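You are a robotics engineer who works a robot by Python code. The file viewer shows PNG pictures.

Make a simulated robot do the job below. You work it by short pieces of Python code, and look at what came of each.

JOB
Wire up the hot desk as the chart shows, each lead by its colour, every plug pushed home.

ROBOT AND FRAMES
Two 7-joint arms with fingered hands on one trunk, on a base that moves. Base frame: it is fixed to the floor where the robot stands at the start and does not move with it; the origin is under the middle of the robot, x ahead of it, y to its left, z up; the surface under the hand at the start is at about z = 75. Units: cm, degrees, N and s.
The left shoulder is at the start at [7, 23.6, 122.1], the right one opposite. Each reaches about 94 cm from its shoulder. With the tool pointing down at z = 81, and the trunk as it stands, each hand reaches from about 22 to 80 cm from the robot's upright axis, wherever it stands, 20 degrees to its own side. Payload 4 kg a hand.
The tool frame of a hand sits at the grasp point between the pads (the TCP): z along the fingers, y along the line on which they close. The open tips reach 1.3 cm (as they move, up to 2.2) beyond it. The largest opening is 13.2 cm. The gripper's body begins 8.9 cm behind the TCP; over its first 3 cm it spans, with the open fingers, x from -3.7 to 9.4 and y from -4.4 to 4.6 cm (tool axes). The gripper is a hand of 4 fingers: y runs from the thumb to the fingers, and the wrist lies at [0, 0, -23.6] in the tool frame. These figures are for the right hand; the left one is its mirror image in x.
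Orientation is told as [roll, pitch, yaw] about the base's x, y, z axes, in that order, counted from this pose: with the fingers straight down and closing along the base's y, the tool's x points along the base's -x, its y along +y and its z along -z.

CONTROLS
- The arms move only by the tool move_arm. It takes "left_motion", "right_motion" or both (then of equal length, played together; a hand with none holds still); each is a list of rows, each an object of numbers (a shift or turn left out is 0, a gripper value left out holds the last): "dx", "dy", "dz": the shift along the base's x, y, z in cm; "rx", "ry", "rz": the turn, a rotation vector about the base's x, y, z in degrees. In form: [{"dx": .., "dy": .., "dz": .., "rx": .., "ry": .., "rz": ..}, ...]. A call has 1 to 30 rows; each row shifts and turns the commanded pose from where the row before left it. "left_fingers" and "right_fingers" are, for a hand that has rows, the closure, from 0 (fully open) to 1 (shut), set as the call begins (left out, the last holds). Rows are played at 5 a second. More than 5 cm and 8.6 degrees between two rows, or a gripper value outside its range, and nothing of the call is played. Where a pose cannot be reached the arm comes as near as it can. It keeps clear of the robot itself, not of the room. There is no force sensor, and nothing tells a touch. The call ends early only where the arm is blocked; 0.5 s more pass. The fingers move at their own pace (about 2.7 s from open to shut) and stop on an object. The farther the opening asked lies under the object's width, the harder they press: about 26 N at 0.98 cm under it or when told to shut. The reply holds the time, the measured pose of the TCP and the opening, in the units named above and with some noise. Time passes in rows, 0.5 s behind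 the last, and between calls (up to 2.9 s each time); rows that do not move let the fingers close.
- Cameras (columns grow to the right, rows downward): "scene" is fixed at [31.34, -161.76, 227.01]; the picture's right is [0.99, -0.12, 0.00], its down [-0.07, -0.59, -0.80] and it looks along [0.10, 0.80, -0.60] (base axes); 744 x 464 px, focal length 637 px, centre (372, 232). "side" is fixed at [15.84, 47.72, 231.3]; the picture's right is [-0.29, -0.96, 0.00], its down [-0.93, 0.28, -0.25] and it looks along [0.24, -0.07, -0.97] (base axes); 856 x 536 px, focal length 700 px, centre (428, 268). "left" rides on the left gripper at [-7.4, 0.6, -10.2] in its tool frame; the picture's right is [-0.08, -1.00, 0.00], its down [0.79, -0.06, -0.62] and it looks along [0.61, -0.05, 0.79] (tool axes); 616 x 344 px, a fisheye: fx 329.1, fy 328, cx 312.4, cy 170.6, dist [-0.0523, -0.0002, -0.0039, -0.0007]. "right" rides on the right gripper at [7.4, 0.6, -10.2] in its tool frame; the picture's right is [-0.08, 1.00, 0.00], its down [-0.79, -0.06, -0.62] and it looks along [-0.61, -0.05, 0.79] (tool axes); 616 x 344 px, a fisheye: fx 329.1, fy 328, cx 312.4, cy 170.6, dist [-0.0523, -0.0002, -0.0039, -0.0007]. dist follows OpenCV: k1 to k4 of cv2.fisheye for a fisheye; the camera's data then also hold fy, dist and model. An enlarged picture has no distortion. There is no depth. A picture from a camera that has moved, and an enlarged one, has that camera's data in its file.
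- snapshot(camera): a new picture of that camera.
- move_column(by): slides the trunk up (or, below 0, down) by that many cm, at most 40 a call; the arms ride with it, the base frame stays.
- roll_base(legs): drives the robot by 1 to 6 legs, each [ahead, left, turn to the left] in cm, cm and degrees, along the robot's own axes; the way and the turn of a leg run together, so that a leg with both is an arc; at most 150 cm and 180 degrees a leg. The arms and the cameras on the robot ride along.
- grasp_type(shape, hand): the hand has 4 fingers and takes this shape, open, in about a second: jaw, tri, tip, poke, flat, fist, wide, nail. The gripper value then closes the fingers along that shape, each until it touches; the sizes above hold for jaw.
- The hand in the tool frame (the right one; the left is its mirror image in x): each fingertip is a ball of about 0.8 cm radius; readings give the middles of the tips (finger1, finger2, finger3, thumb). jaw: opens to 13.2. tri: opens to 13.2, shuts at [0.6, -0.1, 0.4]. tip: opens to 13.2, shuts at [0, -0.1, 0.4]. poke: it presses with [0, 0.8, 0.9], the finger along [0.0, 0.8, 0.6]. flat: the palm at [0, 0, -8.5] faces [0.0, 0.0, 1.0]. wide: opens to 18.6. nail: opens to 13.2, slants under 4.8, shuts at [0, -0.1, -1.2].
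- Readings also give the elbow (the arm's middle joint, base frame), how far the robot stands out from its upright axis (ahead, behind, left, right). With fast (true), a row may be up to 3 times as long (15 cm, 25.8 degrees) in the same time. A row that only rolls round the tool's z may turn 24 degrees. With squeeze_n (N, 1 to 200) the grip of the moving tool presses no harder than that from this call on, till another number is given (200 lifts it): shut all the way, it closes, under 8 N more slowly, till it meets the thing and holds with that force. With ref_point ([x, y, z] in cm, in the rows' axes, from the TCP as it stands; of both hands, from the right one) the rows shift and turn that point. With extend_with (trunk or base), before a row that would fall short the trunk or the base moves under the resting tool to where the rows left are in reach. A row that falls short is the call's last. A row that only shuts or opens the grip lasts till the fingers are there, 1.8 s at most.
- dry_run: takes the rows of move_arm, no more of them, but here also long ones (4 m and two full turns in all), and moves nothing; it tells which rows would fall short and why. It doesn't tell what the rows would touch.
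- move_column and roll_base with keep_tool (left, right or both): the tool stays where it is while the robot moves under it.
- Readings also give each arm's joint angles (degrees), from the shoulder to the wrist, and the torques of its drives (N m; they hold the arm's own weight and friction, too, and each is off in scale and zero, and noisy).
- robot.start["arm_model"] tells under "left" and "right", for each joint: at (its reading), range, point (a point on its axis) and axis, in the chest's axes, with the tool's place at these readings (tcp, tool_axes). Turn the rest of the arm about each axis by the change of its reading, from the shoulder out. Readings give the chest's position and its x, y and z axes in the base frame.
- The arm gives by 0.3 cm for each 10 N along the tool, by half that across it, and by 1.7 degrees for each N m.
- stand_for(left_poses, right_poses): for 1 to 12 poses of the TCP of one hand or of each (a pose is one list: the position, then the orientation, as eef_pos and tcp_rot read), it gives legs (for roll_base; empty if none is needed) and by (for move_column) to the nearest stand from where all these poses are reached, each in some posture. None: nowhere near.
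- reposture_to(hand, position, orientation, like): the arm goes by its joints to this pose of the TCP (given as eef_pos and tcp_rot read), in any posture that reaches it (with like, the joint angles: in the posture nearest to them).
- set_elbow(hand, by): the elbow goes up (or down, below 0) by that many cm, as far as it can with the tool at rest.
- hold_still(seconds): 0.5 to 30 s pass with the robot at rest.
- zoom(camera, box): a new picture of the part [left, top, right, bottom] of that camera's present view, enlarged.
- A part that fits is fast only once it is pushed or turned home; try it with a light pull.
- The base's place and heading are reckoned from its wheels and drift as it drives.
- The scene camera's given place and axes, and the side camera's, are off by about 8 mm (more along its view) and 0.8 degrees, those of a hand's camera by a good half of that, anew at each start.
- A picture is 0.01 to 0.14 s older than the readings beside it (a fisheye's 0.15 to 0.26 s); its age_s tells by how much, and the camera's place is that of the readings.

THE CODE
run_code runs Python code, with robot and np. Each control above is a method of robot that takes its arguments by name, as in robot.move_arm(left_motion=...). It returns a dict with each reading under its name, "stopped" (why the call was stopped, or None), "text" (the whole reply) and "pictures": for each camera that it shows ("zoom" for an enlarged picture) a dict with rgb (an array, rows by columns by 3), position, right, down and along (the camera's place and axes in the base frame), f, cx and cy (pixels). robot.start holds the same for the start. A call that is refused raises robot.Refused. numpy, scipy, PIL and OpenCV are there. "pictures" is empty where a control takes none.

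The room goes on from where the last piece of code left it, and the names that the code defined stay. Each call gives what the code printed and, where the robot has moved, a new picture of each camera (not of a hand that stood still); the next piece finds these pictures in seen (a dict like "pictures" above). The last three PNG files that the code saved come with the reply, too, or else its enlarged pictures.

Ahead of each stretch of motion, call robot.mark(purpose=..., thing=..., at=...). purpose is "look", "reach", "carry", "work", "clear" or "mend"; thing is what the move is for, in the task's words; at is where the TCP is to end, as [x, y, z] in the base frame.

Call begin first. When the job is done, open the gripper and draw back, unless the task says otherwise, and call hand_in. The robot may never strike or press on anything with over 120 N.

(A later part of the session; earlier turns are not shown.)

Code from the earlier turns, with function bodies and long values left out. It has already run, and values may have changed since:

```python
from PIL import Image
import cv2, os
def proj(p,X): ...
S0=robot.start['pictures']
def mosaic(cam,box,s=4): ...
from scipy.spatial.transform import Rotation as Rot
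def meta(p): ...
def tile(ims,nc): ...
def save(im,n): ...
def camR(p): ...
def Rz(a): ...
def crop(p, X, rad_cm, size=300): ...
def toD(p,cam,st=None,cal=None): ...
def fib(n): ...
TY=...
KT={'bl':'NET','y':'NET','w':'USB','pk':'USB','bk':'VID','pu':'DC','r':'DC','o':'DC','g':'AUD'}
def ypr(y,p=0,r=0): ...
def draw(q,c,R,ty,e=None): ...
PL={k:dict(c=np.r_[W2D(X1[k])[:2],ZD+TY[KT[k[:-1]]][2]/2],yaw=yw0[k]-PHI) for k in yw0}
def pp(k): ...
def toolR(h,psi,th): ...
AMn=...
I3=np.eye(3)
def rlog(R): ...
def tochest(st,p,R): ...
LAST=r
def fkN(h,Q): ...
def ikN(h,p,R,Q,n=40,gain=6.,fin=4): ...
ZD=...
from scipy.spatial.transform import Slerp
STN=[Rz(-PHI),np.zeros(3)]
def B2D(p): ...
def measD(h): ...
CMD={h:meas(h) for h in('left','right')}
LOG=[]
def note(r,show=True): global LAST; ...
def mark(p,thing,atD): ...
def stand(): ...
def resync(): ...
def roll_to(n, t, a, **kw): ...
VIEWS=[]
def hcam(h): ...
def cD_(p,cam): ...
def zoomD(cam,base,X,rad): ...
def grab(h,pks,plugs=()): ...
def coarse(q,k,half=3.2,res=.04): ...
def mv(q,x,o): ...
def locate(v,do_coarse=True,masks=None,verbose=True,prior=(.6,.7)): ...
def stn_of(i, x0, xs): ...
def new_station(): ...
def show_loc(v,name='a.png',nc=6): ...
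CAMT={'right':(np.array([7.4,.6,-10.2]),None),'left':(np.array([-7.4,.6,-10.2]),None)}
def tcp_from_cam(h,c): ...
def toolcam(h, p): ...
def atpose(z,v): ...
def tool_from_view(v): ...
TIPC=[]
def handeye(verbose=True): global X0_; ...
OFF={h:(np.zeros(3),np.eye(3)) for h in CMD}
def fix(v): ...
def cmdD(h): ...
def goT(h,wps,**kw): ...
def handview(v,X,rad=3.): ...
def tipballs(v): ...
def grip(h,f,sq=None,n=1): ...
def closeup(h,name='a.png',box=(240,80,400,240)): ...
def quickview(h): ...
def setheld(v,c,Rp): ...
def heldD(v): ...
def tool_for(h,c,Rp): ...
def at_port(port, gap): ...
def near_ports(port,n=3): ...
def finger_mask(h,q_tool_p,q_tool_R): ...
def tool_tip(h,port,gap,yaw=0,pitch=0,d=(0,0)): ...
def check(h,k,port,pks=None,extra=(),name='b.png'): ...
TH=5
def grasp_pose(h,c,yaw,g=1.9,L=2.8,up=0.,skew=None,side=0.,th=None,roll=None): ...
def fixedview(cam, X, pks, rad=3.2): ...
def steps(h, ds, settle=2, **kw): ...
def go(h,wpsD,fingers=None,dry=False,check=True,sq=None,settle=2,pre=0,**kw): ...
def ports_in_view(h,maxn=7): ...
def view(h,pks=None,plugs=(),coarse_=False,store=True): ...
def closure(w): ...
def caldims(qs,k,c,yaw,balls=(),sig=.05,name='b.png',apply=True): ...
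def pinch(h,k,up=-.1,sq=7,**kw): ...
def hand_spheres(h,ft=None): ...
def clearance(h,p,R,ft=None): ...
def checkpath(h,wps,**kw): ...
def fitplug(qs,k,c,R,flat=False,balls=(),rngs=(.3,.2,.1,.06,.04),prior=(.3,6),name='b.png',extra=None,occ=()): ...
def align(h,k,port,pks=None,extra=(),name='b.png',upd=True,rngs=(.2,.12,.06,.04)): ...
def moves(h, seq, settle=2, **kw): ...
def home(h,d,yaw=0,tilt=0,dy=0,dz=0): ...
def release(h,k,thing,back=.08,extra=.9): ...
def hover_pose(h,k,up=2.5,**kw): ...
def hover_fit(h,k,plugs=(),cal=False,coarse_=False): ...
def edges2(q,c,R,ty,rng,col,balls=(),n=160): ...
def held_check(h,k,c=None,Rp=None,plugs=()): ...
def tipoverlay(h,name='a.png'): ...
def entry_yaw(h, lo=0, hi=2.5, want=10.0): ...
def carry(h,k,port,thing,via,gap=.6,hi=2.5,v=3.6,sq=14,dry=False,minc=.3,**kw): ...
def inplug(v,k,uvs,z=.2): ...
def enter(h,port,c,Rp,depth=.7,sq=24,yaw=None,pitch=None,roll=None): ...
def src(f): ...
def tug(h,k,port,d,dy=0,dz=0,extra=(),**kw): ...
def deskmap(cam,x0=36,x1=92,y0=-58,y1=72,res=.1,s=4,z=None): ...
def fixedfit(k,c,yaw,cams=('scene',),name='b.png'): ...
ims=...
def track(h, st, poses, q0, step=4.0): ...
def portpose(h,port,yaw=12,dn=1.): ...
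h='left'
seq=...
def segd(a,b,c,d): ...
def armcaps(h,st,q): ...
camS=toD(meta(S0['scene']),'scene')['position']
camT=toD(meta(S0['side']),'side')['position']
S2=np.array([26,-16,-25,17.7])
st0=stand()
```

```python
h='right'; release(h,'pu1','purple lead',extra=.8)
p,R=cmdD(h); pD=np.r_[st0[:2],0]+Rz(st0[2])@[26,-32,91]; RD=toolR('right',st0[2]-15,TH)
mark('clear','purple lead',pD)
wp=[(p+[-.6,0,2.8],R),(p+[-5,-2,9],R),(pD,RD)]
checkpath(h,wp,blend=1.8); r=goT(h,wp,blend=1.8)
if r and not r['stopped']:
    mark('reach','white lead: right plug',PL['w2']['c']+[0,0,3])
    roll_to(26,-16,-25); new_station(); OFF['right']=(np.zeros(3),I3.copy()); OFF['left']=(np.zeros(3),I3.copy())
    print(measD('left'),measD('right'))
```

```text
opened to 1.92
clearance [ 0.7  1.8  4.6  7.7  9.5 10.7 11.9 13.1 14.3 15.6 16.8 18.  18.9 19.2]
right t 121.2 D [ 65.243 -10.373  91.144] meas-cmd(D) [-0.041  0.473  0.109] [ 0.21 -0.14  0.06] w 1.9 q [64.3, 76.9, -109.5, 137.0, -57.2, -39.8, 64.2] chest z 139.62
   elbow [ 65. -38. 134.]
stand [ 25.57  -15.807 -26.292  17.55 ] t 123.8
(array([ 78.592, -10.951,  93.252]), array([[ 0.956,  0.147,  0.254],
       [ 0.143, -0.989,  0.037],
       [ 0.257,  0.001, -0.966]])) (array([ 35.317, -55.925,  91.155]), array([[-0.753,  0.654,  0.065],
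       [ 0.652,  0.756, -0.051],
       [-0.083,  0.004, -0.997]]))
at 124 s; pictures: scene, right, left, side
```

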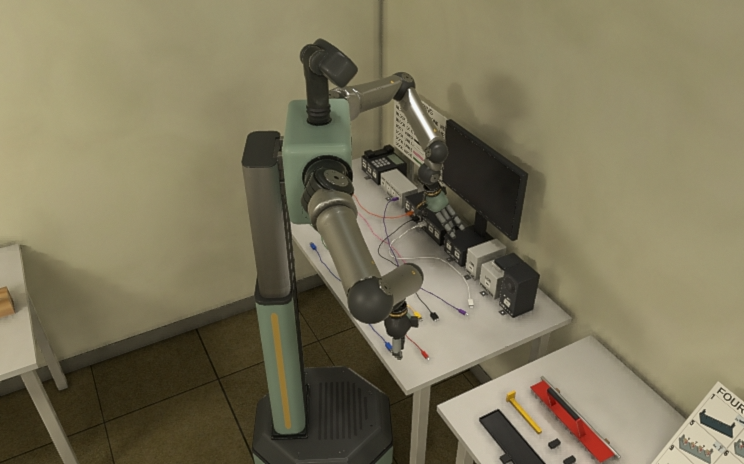

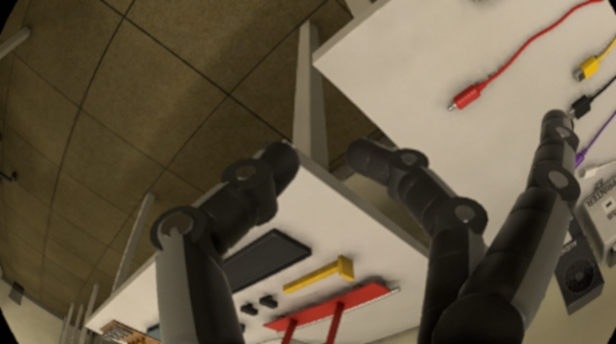

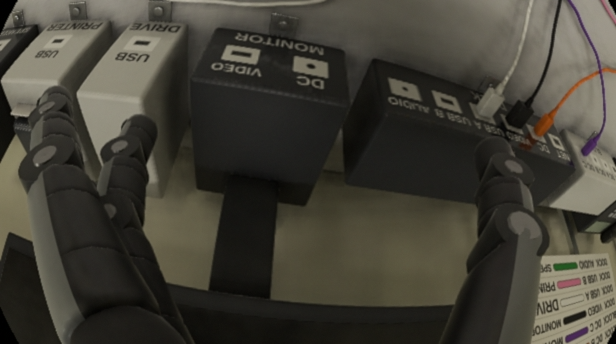

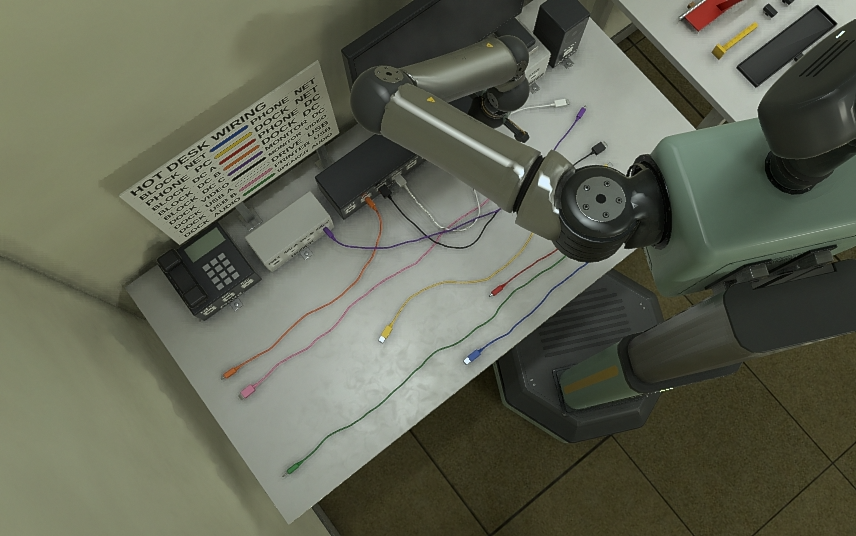

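```python
note(robot.hold_still(seconds=.5))
v=view('left',pks=['prn','drv','mVID','mDC','dAUD','dUB','dNET'],coarse_=True); VIEWS.append(v); handeye(verbose=4); resync(); print(stand())
print(TIPC, CAMT['left'])
def tipfull(h,name='a.png',s=2):
    P=mosaic(h,[0,0,616,344],2) if False else None
    b=hcam(h); q=toolcam(h,b); t=np.array(LAST[h+'_fingertips']); ims=[]
    for i in range(4):
        X=t[i]+([0,0,.18] if i==3 else 0); uv=proj(q,X); l=float(np.clip(uv[0]-52,0,616-104)); tp=float(np.clip(uv[1]-29,0,344-58))
        zz=robot.zoom(camera=h,box=[l,tp,l+104,tp+58])['pictures']['zoom']; qq=crop(toolcam(h,zz),X,1.6,400); im=np.clip(255*(qq['rgb']/170.)**.6,0,255).astype(np.uint8)
        h_=cv2.convexHull(proj(qq,X+(.9 if i==3 else .8)*fib(600)).astype(np.float32)); cv2.polylines(im,[np.round(h_*16).astype(np.int32)],True,(0,255,0),1,cv2.LINE_AA,4); ims.append(im)
    save(tile(ims,4),name)
tipfull('left'); tipfull('right','b.png')
```

```text
left dev [-0.235  0.8    0.083 -0.087 -0.183  1.031] sd [0.089 0.024 0.061 0.038 0.234 0.022] med 0.11 {'prn': (46, 0.004), 'drv': (48, 0.003), 'mVID': (46, 0.005), 'mDC': (45, 0.006), 'dAUD': (41, 0.005), 'dUB': (48, 0.004), 'dNET': (41, 0.001)}
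L [-0.278  0.19   0.865  0.116 -0.088 -0.063] sd [0.066 0.076 0.079] 
R [-0.442 -0.202 -0.96   0.344 -0.196 -0.206] sd [0.036 0.042 0.038] 
tilt,z [ 0.016 -0.02   0.225] sd [0.062 0.071 0.08 ] station [-0.108  0.004  0.948]
   right 1 91.0 [-0.149 -0.044 -0.129 -0.011 -0.013 -0.082]
   right 1 101.1 [ 0.117 -0.159  0.067  0.091  0.062  0.063]
   right 1 109.0 [ 0.058  0.036 -0.061  0.028 -0.078  0.028]
   left 2 124.4 [-0.007  0.001  0.054 -0.05  -0.122  0.024]
[ 25.458 -15.812 -25.344  17.57 ]
[('right', array([ 2.678, -0.626, 13.852]), array([-0.01,  2.28,  0.48]), 0.07), ('right', array([-2.081, -0.309, 14.047]), array([ 0.07, -2.43,  0.42]), 0.07), ('right', array([10.346, -1.994, 10.788]), array([ 2.28, 10.1 , -1.03]), 0.07)] (array([ -7.212,   0.538, -10.262]), array([[-0.078,  0.786,  0.614],
       [-0.997, -0.059, -0.051],
       [-0.004, -0.616,  0.788]]))
at 124 s; pictures: scene, side, a.png, b.png
```

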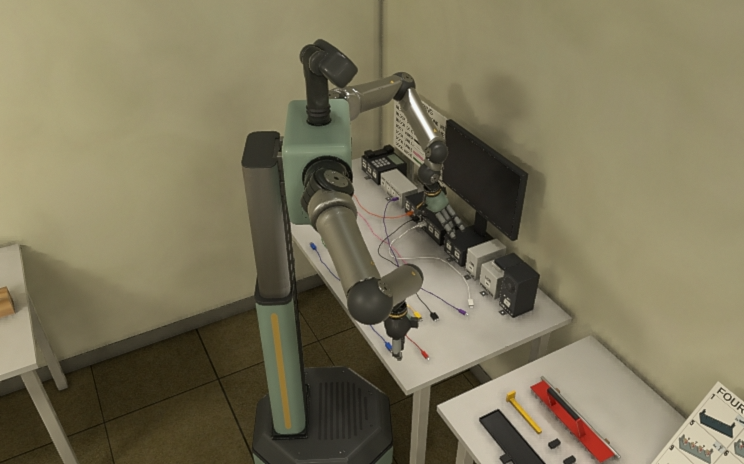

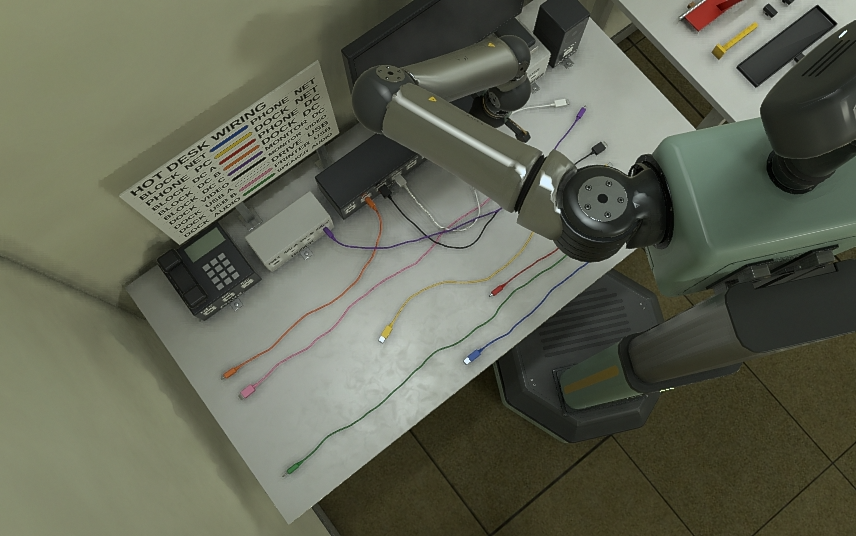

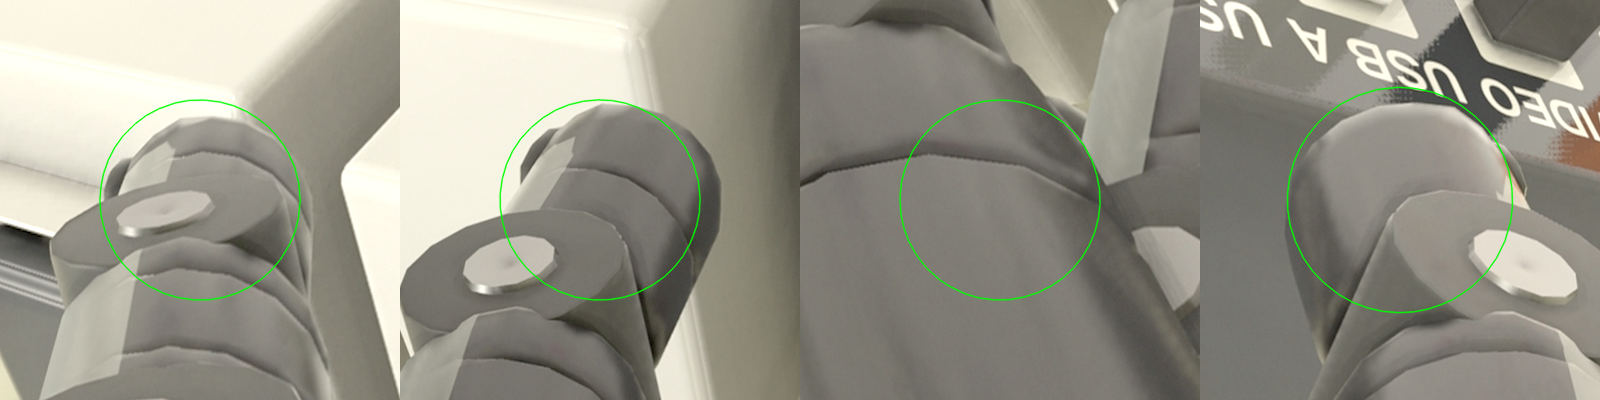

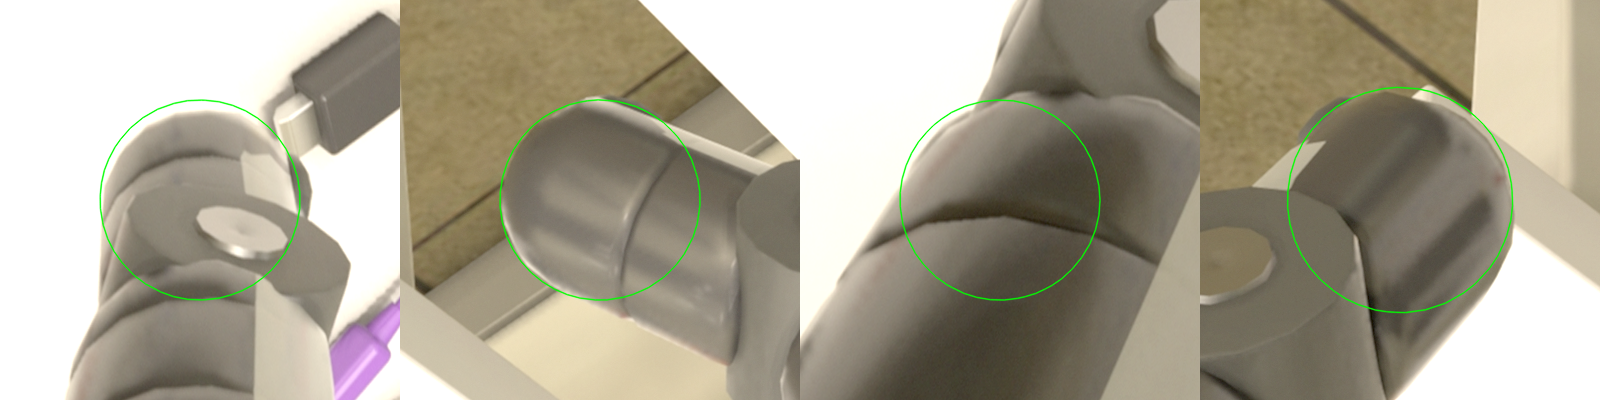

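```python
h='left'; k='w2'; p,R=cmdD(h); pG,RG=hover_pose(h,k); mark('reach','white lead: free plug',pG-[0,0,2.6])
wp=[(np.array([74.5,-24,89.]),toolR(h,-62,8)),(pG+[-.5,.5,3.5],RG),(pG,RG)]
checkpath(h,wp,blend=1.8); print('final',clearance(h,pG-[0,0,2.6],RG,ft=[[-2.3,10.1,-1.1],[0,1.7,.5],[2.3,10.1,-1.1],[0,-1.9,.4]]))
r=goT(h,wp,blend=1.8,fingers=closure(1.7+1.1))
if r: v=hover_fit(h,k,plugs=['pu2']); tipfull('left')
```

```text
clearance [ 7.8  7.9  8.3  9.2  8.8  8.2  7.6  7.   5.6  3.8  2.7  1.9  1.2  0.5  0.5 -0.1 -0.3 -0.2 -0.1 -0.4 -0.7 -0.8]
final 1.103609698217733
left t 130.1 D [ 76.307 -35.211  78.935] meas-cmd(D) [ 0.09   0.161 -0.037] [-0.14  0.11  0.13] w 2.84 q [73.8, 3.5, -127.8, 58.2, -45.4, 8.6, -42.1] chest z 139.83
   elbow [ 72. -12. 129.]
left dev [-0.063 -0.036  0.093 -0.003  0.04   0.062] sd [0.047 0.031 0.045 0.167 0.162 0.087] med 0.09 {'prn': (44, 0.004), 'spk': (33, 0.003)}
hand - cmd [ 0.214  0.341 -0.061]
plug w2 [ 76.027 -35.91   75.692] ypr [-117.9   -0.     0. ] sd [0.   0.01 0.   0.05 0.05 0.21] n [141] med [0.001]
moved by [ 0.002 -0.009  0.   ] 0.4
at 130 s; pictures: scene, left, side, b.png, a.png
```

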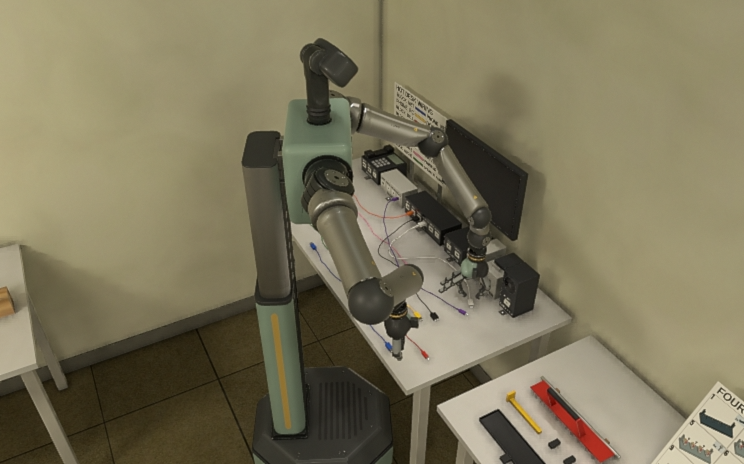

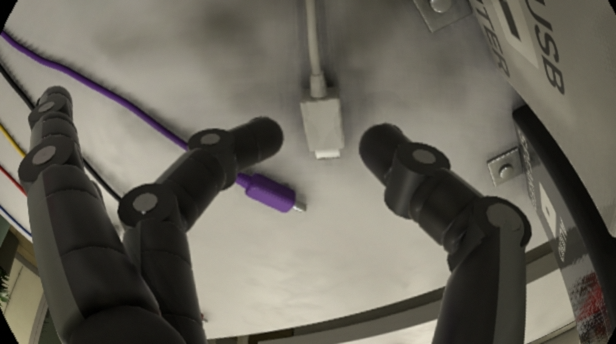

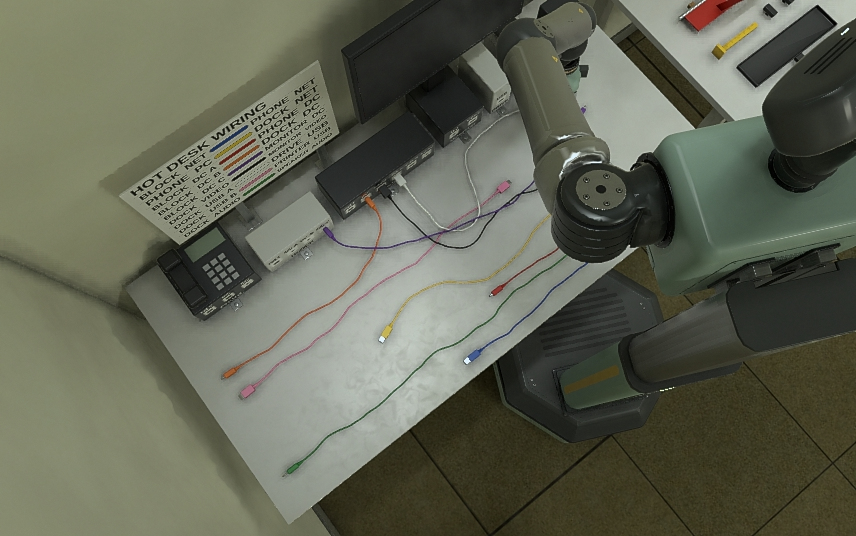

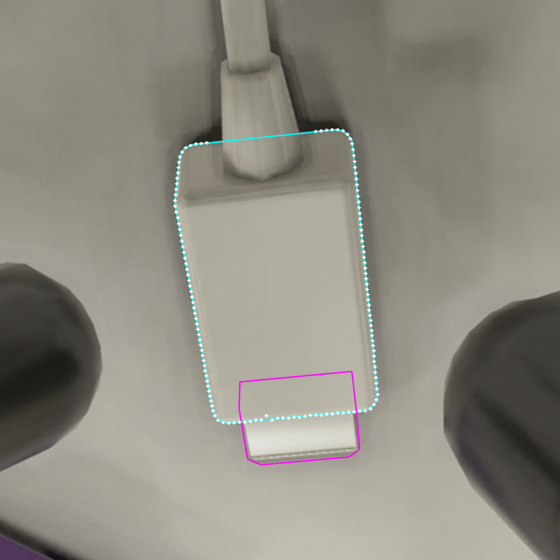

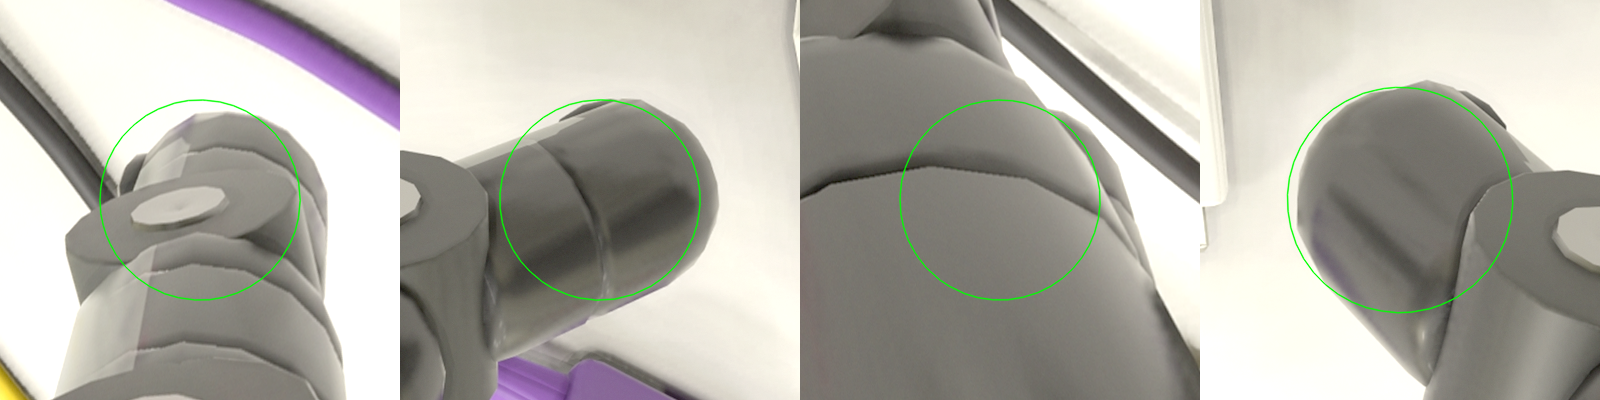

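```python
q=toolcam('left',hcam('left')); t=np.array(LAST['left_fingertips'])
for i,(du,dv) in((1,(18,2)),(3,(10,0)),(0,(22,4))):
    X=t[i]; qq=crop(q,X,1.6,40); Xo=X+qq['right']*du/125+qq['down']*dv/125
    TIPC.append(('left',camR(q).T@(Xo-q['position']),X.copy(),.05))
handeye(verbose=6); tipfull('left')
v=view('left',pks=['prn','spk'],plugs=['pu2']); p,R=fix(v); print(p,OFF['left'])
```

```text
L [-0.341  0.197  0.837  0.131 -0.237 -0.04 ] sd [0.033 0.035 0.029] 
R [-0.442 -0.203 -0.963  0.343 -0.219 -0.168] sd [0.035 0.04  0.035] 
tilt,z [ 0.004 -0.018  0.224] sd [0.057 0.068 0.07 ] station [-0.124 -0.097  1.033]
   right 1 81.4 [-0.057  0.083  0.023 -0.121  0.     0.031]
   right 1 91.0 [-0.152 -0.051 -0.128 -0.009 -0.016 -0.089]
   right 1 101.1 [ 0.124 -0.149  0.07   0.107  0.051  0.055]
   right 1 109.0 [ 0.07   0.029 -0.057  0.031 -0.082  0.021]
   left 2 124.4 [ 0.012  0.081  0.034  0.033 -0.12   0.071]
   left 2 130.1 [-0.028 -0.083  0.067 -0.055 -0.031  0.095]
left dev [-0.021 -0.089  0.066 -0.035 -0.003  0.091] sd [0.044 0.034 0.048 0.198 0.143 0.091] med 0.09 {'prn': (44, 0.004), 'spk': (34, 0.003)}
[ 76.499 -35.099  78.884] (array([ 0.265,  0.282, -0.089]), array([[ 1.   , -0.004,  0.004],
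       [ 0.004,  1.   ,  0.002],
       [-0.004, -0.002,  1.   ]]))
at 130 s; pictures: a.png
```

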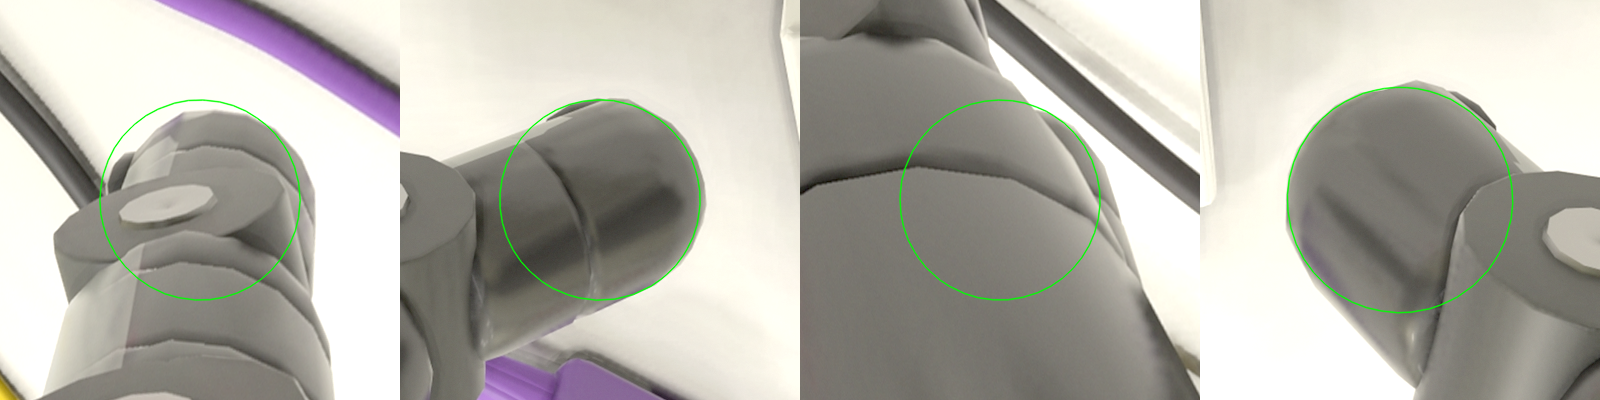

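```python
o=pinch('left','w2')
if o: v,c,Rp=o
```

```text
left t 131.4 D [ 76.308 -35.482  76.716] meas-cmd(D) [0.358 0.178 0.256] [-0.42 -0.02  0.21] w 2.87 q [69.8, 1.9, -125.7, 52.4, -46.0, 7.9, -45.7] chest z 139.67
   elbow [ 70. -13. 127.]
left t 132.1 D [ 76.319 -35.647  76.656] meas-cmd(D) [0.369 0.013 0.196] [-0.67 -0.32  0.34] w 1.77 q [69.9, 2.0, -125.7, 52.5, -45.8, 7.6, -45.7] chest z 139.63
[[-2.31, 10.29, -1.23], [0.03, 1.52, 0.54], [2.31, 10.3, -1.17], [0.07, -1.89, 0.3]] [21.18, -0.65, 4.24, 0.21, -0.83, 0.54, -0.01]
[[-2.3, 9.92, -0.89], [0.01, 1.21, 0.3], [2.25, 10.06, -0.89], [0.07, -1.89, 0.3]] 1.67
left dev [ 0.025  0.088  0.006 -0.157 -0.037  0.028] sd [0.059 0.03  0.087 0.297 0.236 0.151] med 0.12 {'prn': (46, 0.005), 'spk': (32, 0.004)}
hand - cmd [ 0.332 -0.046  0.32 ] tips over desk [2.3, 1.26, 2.73, 1.24]
plug w2 [ 76.261 -36.209  75.689] ypr [-122.5    0.     0.2] sd [0.02 0.03 0.05 0.92 1.02 0.32] n [97] med [0.002]
in tool [ 0.689 -0.294  1.069] rel ypr [7.5 0.3 0.7]
tips in plug [array([-0.94, -1.39,  0.72]), array([-0.46,  1.68,  0.51])]
at 133 s; pictures: scene, left, side, b.png
```

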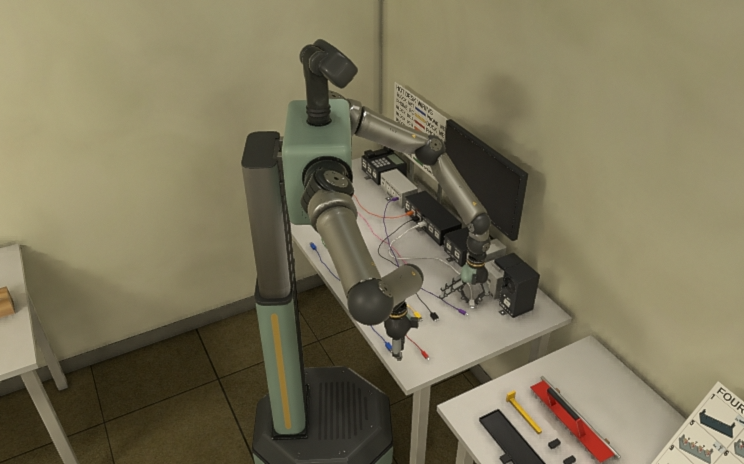

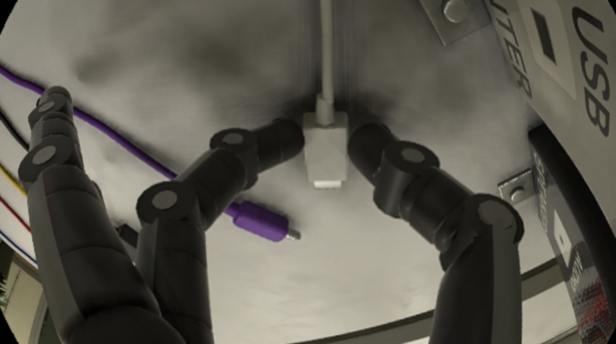

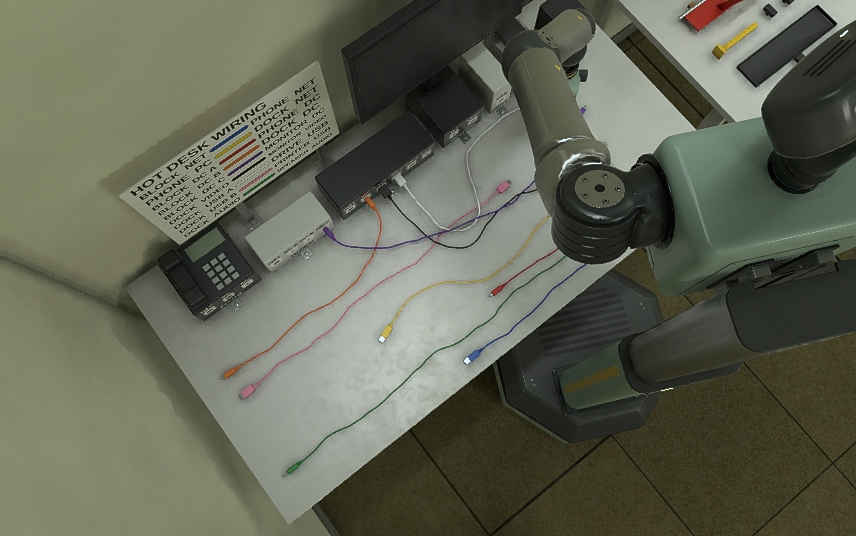

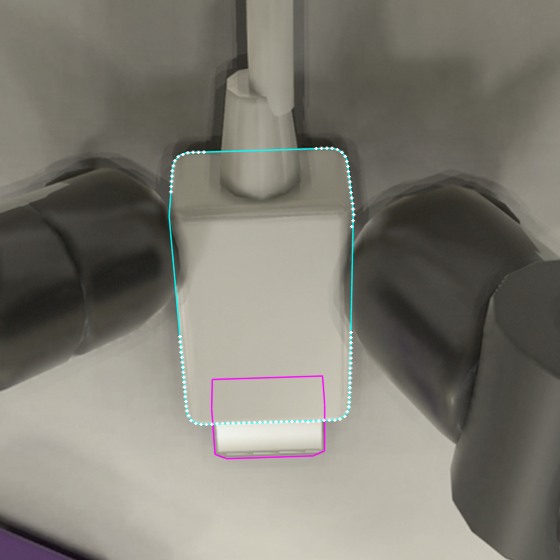

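```python
def overlay(cam,h,v,c,Rp,k,rad=3.5,size=800):
    q=crop(toD(zoomD(cam,S0[cam],c,rad+.5),cam),c,rad,size); q['rgb']=(255*(q['rgb']/255.)**.7).astype(np.uint8); raw=q['rgb'].copy()
    im=draw(q,c,Rp,KT[k[:-1]])
    for b,r in tipballs(v):
        h_=cv2.convexHull(proj(q,b+r*fib(600)).astype(np.float32)); cv2.polylines(im,[np.round(h_*16).astype(np.int32)],True,(0,255,0),1,cv2.LINE_AA,4)
    return np.hstack([raw,im])
save(overlay('scene','left',v,c,Rp,'w2',size=700),'a.png')
for L in LOG[-5:]: print(L['clock'],L['left_eef_pos'],L['left_joint torques'],L['left_fingertips'],L['chest position'])
p,R=tool_from_view(v); print(clearance('left',p,R))
```

```text
124.4 [76.74, 18.48, 93.12] [23.0, 1.21, 9.43, 0.55, 0.01, -0.23, -0.04] [[-2.32, 10.19, -1.13], [-0.01, 7.4, 0.47], [2.37, 10.24, -1.24], [-0.01, -7.64, 0.44]] [30.27, -6.12, 139.67]
130.1 [83.98, -5.44, 78.72] [30.97, -0.05, 7.58, -0.84, 0.14, 0.03, -0.03] [[-2.31, 10.29, -1.23], [0.02, 2.22, 0.46], [2.31, 10.3, -1.17], [0.08, -2.36, 0.28]] [30.28, -6.21, 139.83]
131.4 [84.06, -5.69, 76.5] [23.66, -1.25, 4.95, -0.72, -0.02, 0.2, -0.09] [[-2.31, 10.29, -1.23], [0.02, 2.22, 0.46], [2.31, 10.3, -1.17], [-0.08, -2.3, 0.32]] [30.21, -6.26, 139.67]
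132.1 [84.13, -5.84, 76.44] [21.18, -0.65, 4.24, 0.21, -0.83, 0.54, -0.01] [[-2.31, 10.29, -1.23], [0.03, 1.52, 0.54], [2.31, 10.3, -1.17], [0.07, -1.89, 0.3]] [30.38, -6.18, 139.63]
132.6 [84.09, -5.85, 76.42] [21.15, -0.79, 3.87, 0.18, -0.91, 0.5, 0.02] [[-2.3, 9.92, -0.89], [0.01, 1.21, 0.3], [2.25, 10.06, -0.89], [0.07, -1.89, 0.3]] [30.37, -6.19, 139.62]
1.0111078348068903
at 133 s; pictures: a.png
```

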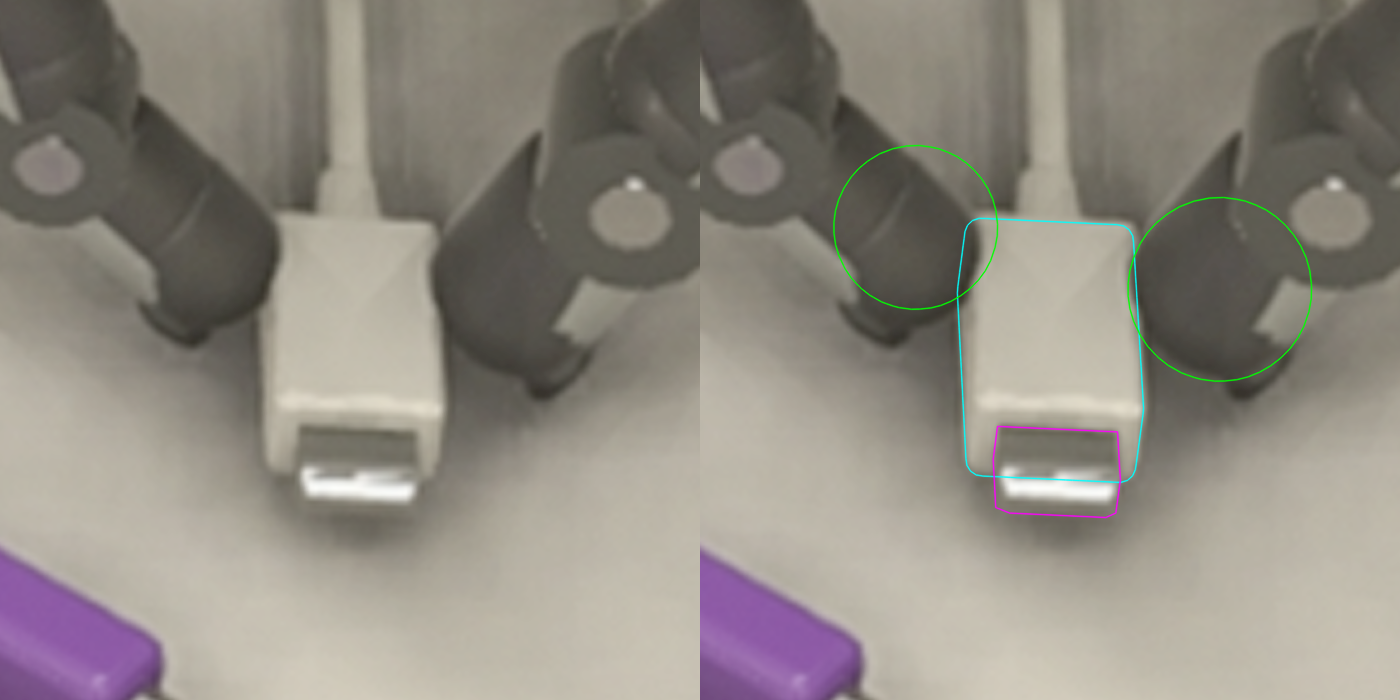

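```python
h='left'; k='w2'; port='drv'
r=carry(h,k,port,'white lead: plug to DRIVE USB',via=[(76.2,-36,78.5,-120),(75.8,-31,80.5,-80),(76.5,-25.5,80.3,-25),(78.5,-23.7,79.8,-2)])
if r: v,c,Rp=align(h,k,port,extra=['scene']); VIEWS.append(v)
```

```text
clearance [1.5 2.4 2.2 2.2 2.2 2.2 2.4 2.6 2.9 2.9 3.1 3.4 3.7 4.1 4.6 5.  5.1 5.2 5.  3.1 2.1]
left t 137.3 D [ 80.539 -23.749  80.378] meas-cmd(D) [ 0.211  0.304 -0.042] [ 0.29 -0.18  0.12] w 1.5 q [61.1, 28.2, -96.3, 76.8, -60.6, -24.8, 59.4] chest z 139.58
   elbow [ 73.   2. 124.]
left dev [-0.006  0.239  0.069  0.056 -0.353  0.014] sd [0.08  0.029 0.085 0.06  0.434 0.061] med 0.15 {'drv': (43, 0.008), 'mVID': (40, 0.006), 'mDC': (44, 0.004), 'spk': (21, 0.008)}
hand - cmd [-0.146  0.18   0.013]
plug w2 [ 81.285 -23.516  79.388] ypr [-5.5 -2.   2.2] sd [0.04 0.01 0.06 1.3  1.35 0.56] n [90, 2] med [0.004, 0.005]
in tool [ 0.707 -0.227  1.035] rel ypr [ 4.6 -1.   2.6]
TIP - PORT [-0.741 -0.008  0.138]  front-face gap 1.637  hand clearance 2.02
tips in plug [array([-0.8 , -1.31,  0.55]), array([-0.58,  1.56,  0.33])] [0.25, -0.14]
at 137 s; pictures: scene, left, side, b.png
```

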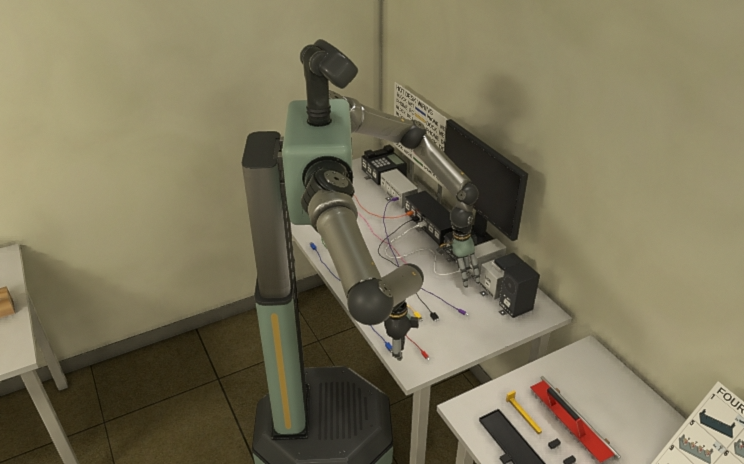

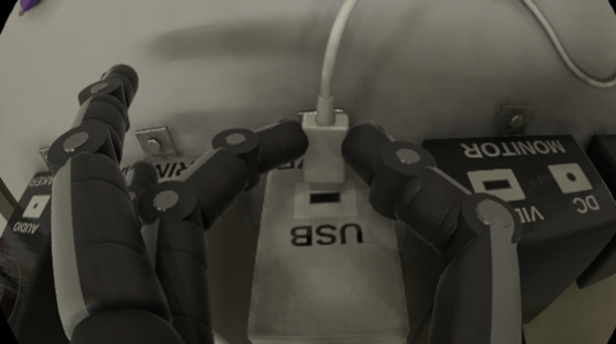

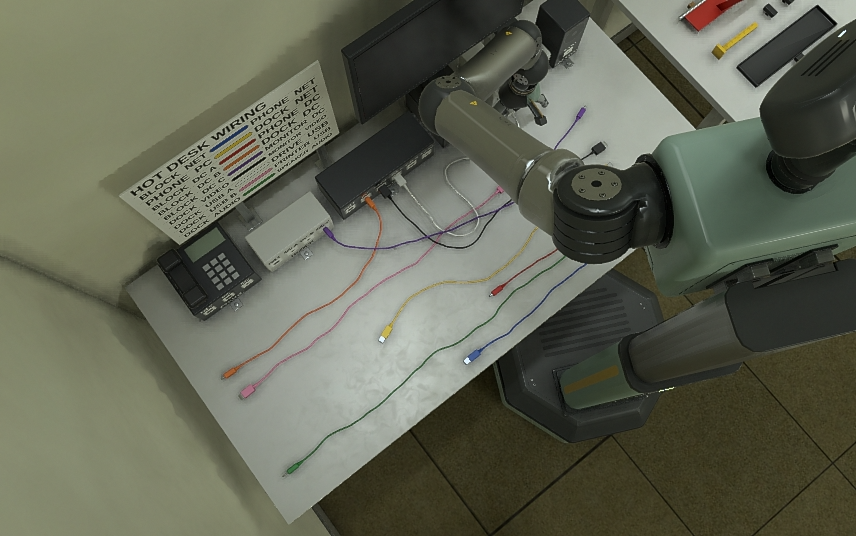

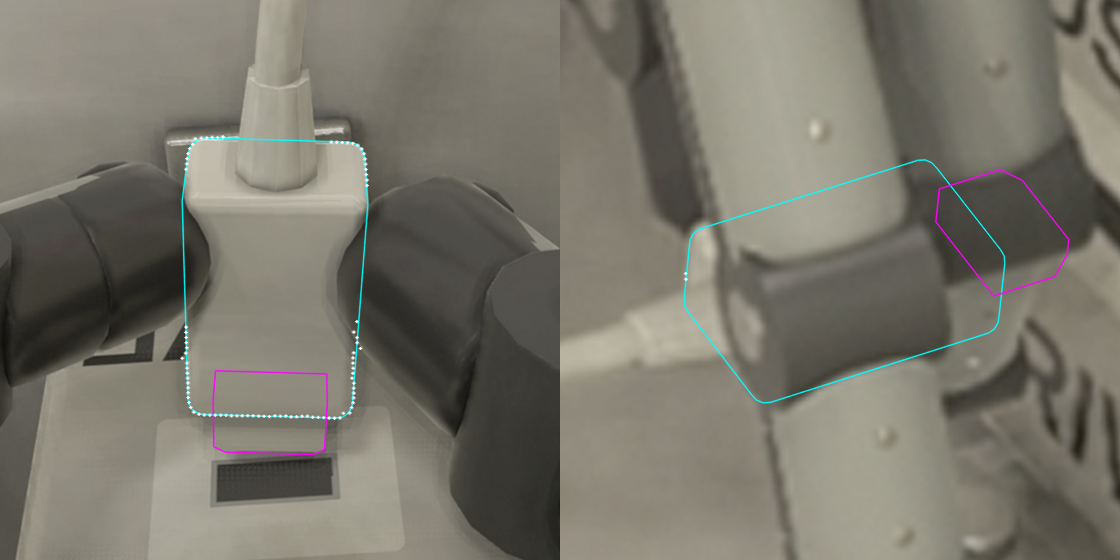

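```python
mark('work','white lead: push the plug into DRIVE USB',cmdD(h)[0]+[1.6,0,0])
enter(h,port,c,Rp,yaw=-2.5,pitch=0,roll=0)
v,c,Rp=align(h,k,port,upd=False,extra=['side'])
```

```text
left t 139.0 D [ 81.529 -23.962  80.319] meas-cmd(D) [-0.271  0.212 -0.076] [0.13 0.25 0.1 ] w 1.44 q [60.7, 28.4, -94.5, 73.0, -59.7, -20.5, 58.2] chest z 139.57
left dev [ 0.142  0.186 -0.381  0.131  0.001  0.023] sd [0.045 0.073 0.051 0.322 0.199 0.128] med 0.22 {'drv': (30, 0.016), 'mVID': (9, 0.009), 'prn': (8, 0.017), 'mDC': (12, 0.006)}
hand - cmd [-0.397 -0.032 -0.51 ]
plug w2 [ 82.251 -23.678  78.884] ypr [-2.1  0.4  0.2] sd [0.04 0.01 0.05 1.08 1.2  0.38] n [91, 36] med [0.002, 0.046]
in tool [ 0.657 -0.2    0.96 ] rel ypr [ 5.  -1.3  2.7]
TIP - PORT [ 0.235 -0.035 -0.462]  front-face gap 0.664  hand clearance 0.49
tips in plug [array([-0.78, -1.31,  0.61]), array([-0.58,  1.58,  0.52])] [2.27, -1.08]
at 139 s; pictures: scene, left, side, b.png
```

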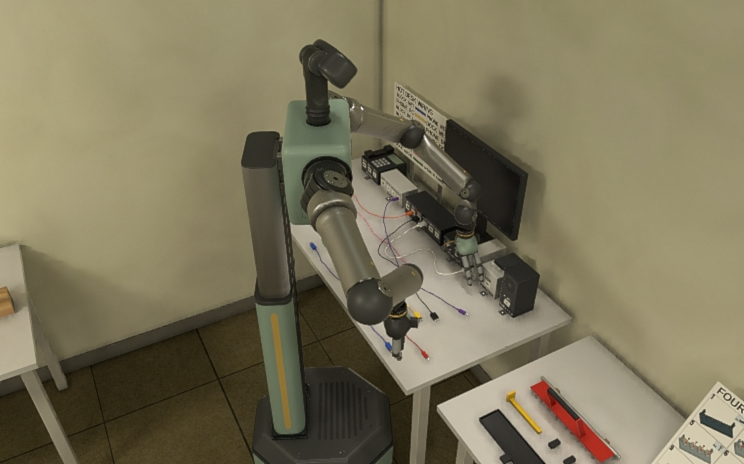

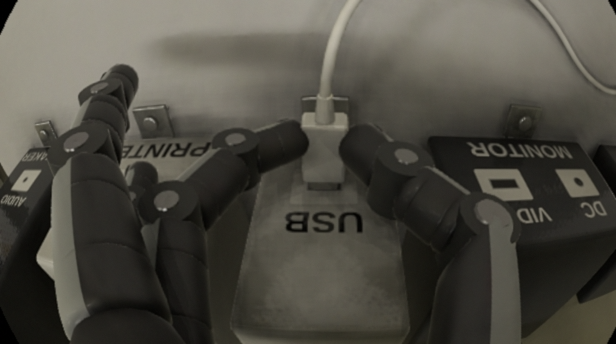

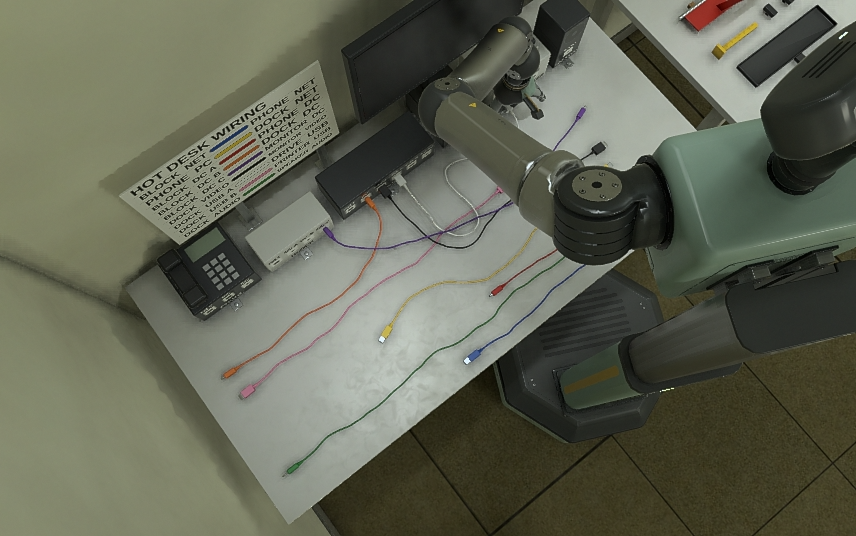

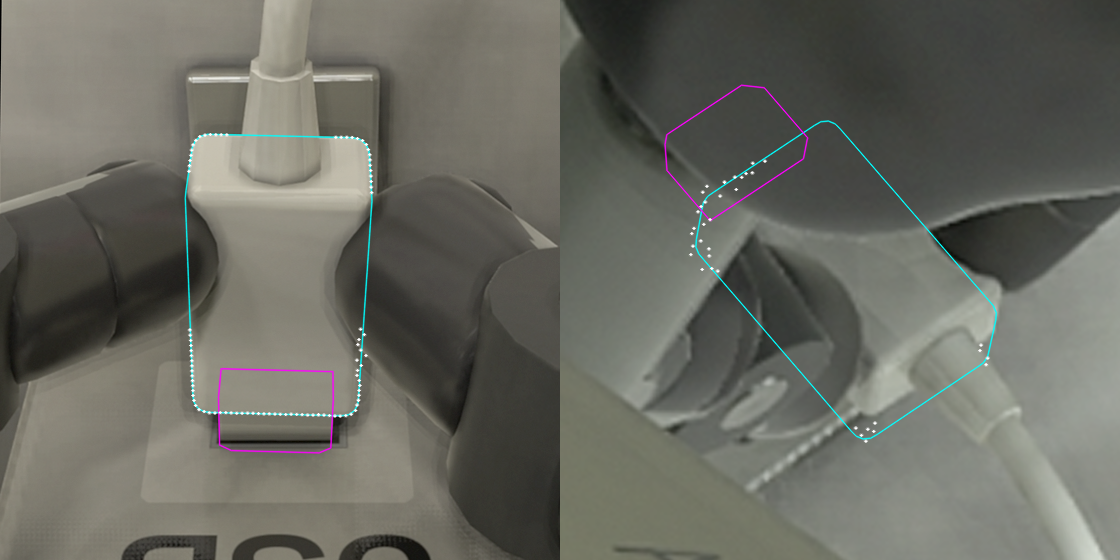

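```python
def recal(h,verbose=4):
    p,R=cmdD(h); handeye(verbose=verbose); OFF[h]=(p-B2D(CMD[h][0]),R@(STN[0]@CMD[h][1]).T)
def view(h,pks=None,plugs=(),coarse_=False,store=True):
    pks=ports_in_view(h) if pks is None else pks
    v=grab(h,pks,plugs)
    if v['z']:
        locate(v,do_coarse=coarse_,prior=(.6,.7) if coarse_ else (.12,.06))
        if not coarse_ and np.abs(v['x'][:3]).max()>.25: print('  retry with coarse'); locate(v,do_coarse=True,prior=(.15,.06))
    else: q=cD_(meta(v['base']),h); v['pose']=(q['position'],camR(q))
    return v
recal('left')
v,c,Rp=align(h,k,port,upd=False)
```

```text
L [-0.336  0.198  0.836  0.112 -0.238 -0.028] sd [0.033 0.034 0.029] 
R [-0.442 -0.206 -0.96   0.347 -0.219 -0.165] sd [0.035 0.039 0.035] 
tilt,z [ 0.004 -0.03   0.225] sd [0.056 0.067 0.069] station [-0.1   -0.03   1.044]
   right 1 109.0 [ 0.07   0.029 -0.061  0.03  -0.075  0.022]
   left 2 124.4 [ 0.011  0.     0.024  0.02  -0.092  0.068]
   left 2 130.1 [-0.04  -0.158  0.054 -0.035 -0.024  0.093]
   left 2 137.3 [-0.013  0.157  0.058  0.05  -0.322  0.012]
left dev [ 0.136  0.089  0.066  0.141 -0.079  0.092] sd [0.071 0.024 0.066 0.052 0.386 0.039] med 0.13 {'drv': (32, 0.003), 'mVID': (44, 0.004), 'mDC': (45, 0.006), 'spk': (38, 0.004)}
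hand - cmd [-0.382 -0.039 -0.042]
plug w2 [ 82.276 -23.683  79.345] ypr [-2.1  0.3  0.2] sd [0.05 0.01 0.06 1.1  1.38 0.4 ] n [91] med [0.002]
in tool [ 0.664 -0.202  0.968] rel ypr [ 4.9 -1.3  2.8]
TIP - PORT [ 0.26  -0.038  0.004]  front-face gap 0.639  hand clearance 0.47
tips in plug [array([-0.79, -1.31,  0.62]), array([-0.58,  1.58,  0.52])] [2.27, -1.08]
at 139 s; pictures: b.png
```

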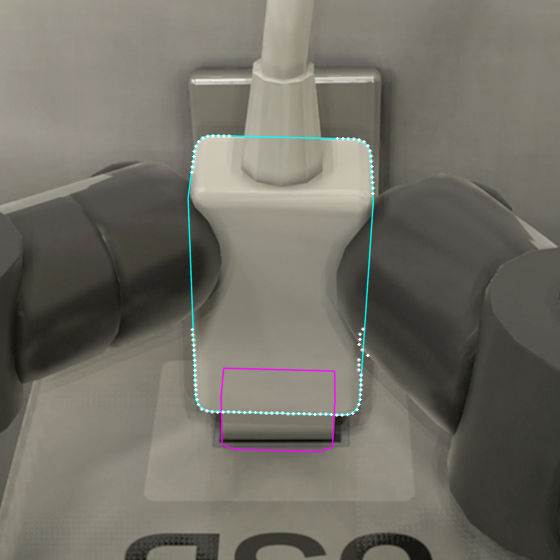

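```python
home(h,1.3,yaw=4.5,dy=-.05)
v,c,Rp=align(h,k,port,upd=False)
```

```text
left t 140.5 D [ 82.193 -23.688  80.321] meas-cmd(D) [-0.902  0.453 -0.085] [0.21 0.53 0.1 ] w 1.44 q [61.5, 27.7, -95.4, 70.6, -59.2, -18.2, 52.6] chest z 139.47
[[-2.24, 7.75, 0.35], [0.0, 1.21, 0.44], [2.24, 7.79, 0.38], [-0.01, -1.7, 0.14]] [42.69, 5.0, 15.52, -2.84, 5.23, -3.09, -0.14]
left dev [ 0.106  0.102  0.035  0.198 -0.046  0.129] sd [0.046 0.028 0.039 0.056 0.243 0.041] med 0.11 {'drv': (20, 0.005), 'mVID': (46, 0.004), 'mDC': (45, 0.006), 'spk': (38, 0.004)}
hand - cmd [-0.978  0.075 -0.07 ]
plug w2 [ 82.872 -23.63   79.346] ypr [-3.4  0.4  0.5] sd [0.04 0.01 0.06 1.   1.37 0.34] n [89] med [0.001]
in tool [ 0.568 -0.22   0.928] rel ypr [ 8.1 -1.5  2.9]
TIP - PORT [ 0.854 -0.038 -0.001]  front-face gap 0.044  hand clearance 0.24
tips in plug [array([-0.79, -1.31,  0.52]), array([-0.4 ,  1.58,  0.49])] [5.23, -3.09]
at 141 s; pictures: scene, left, side, b.png
```

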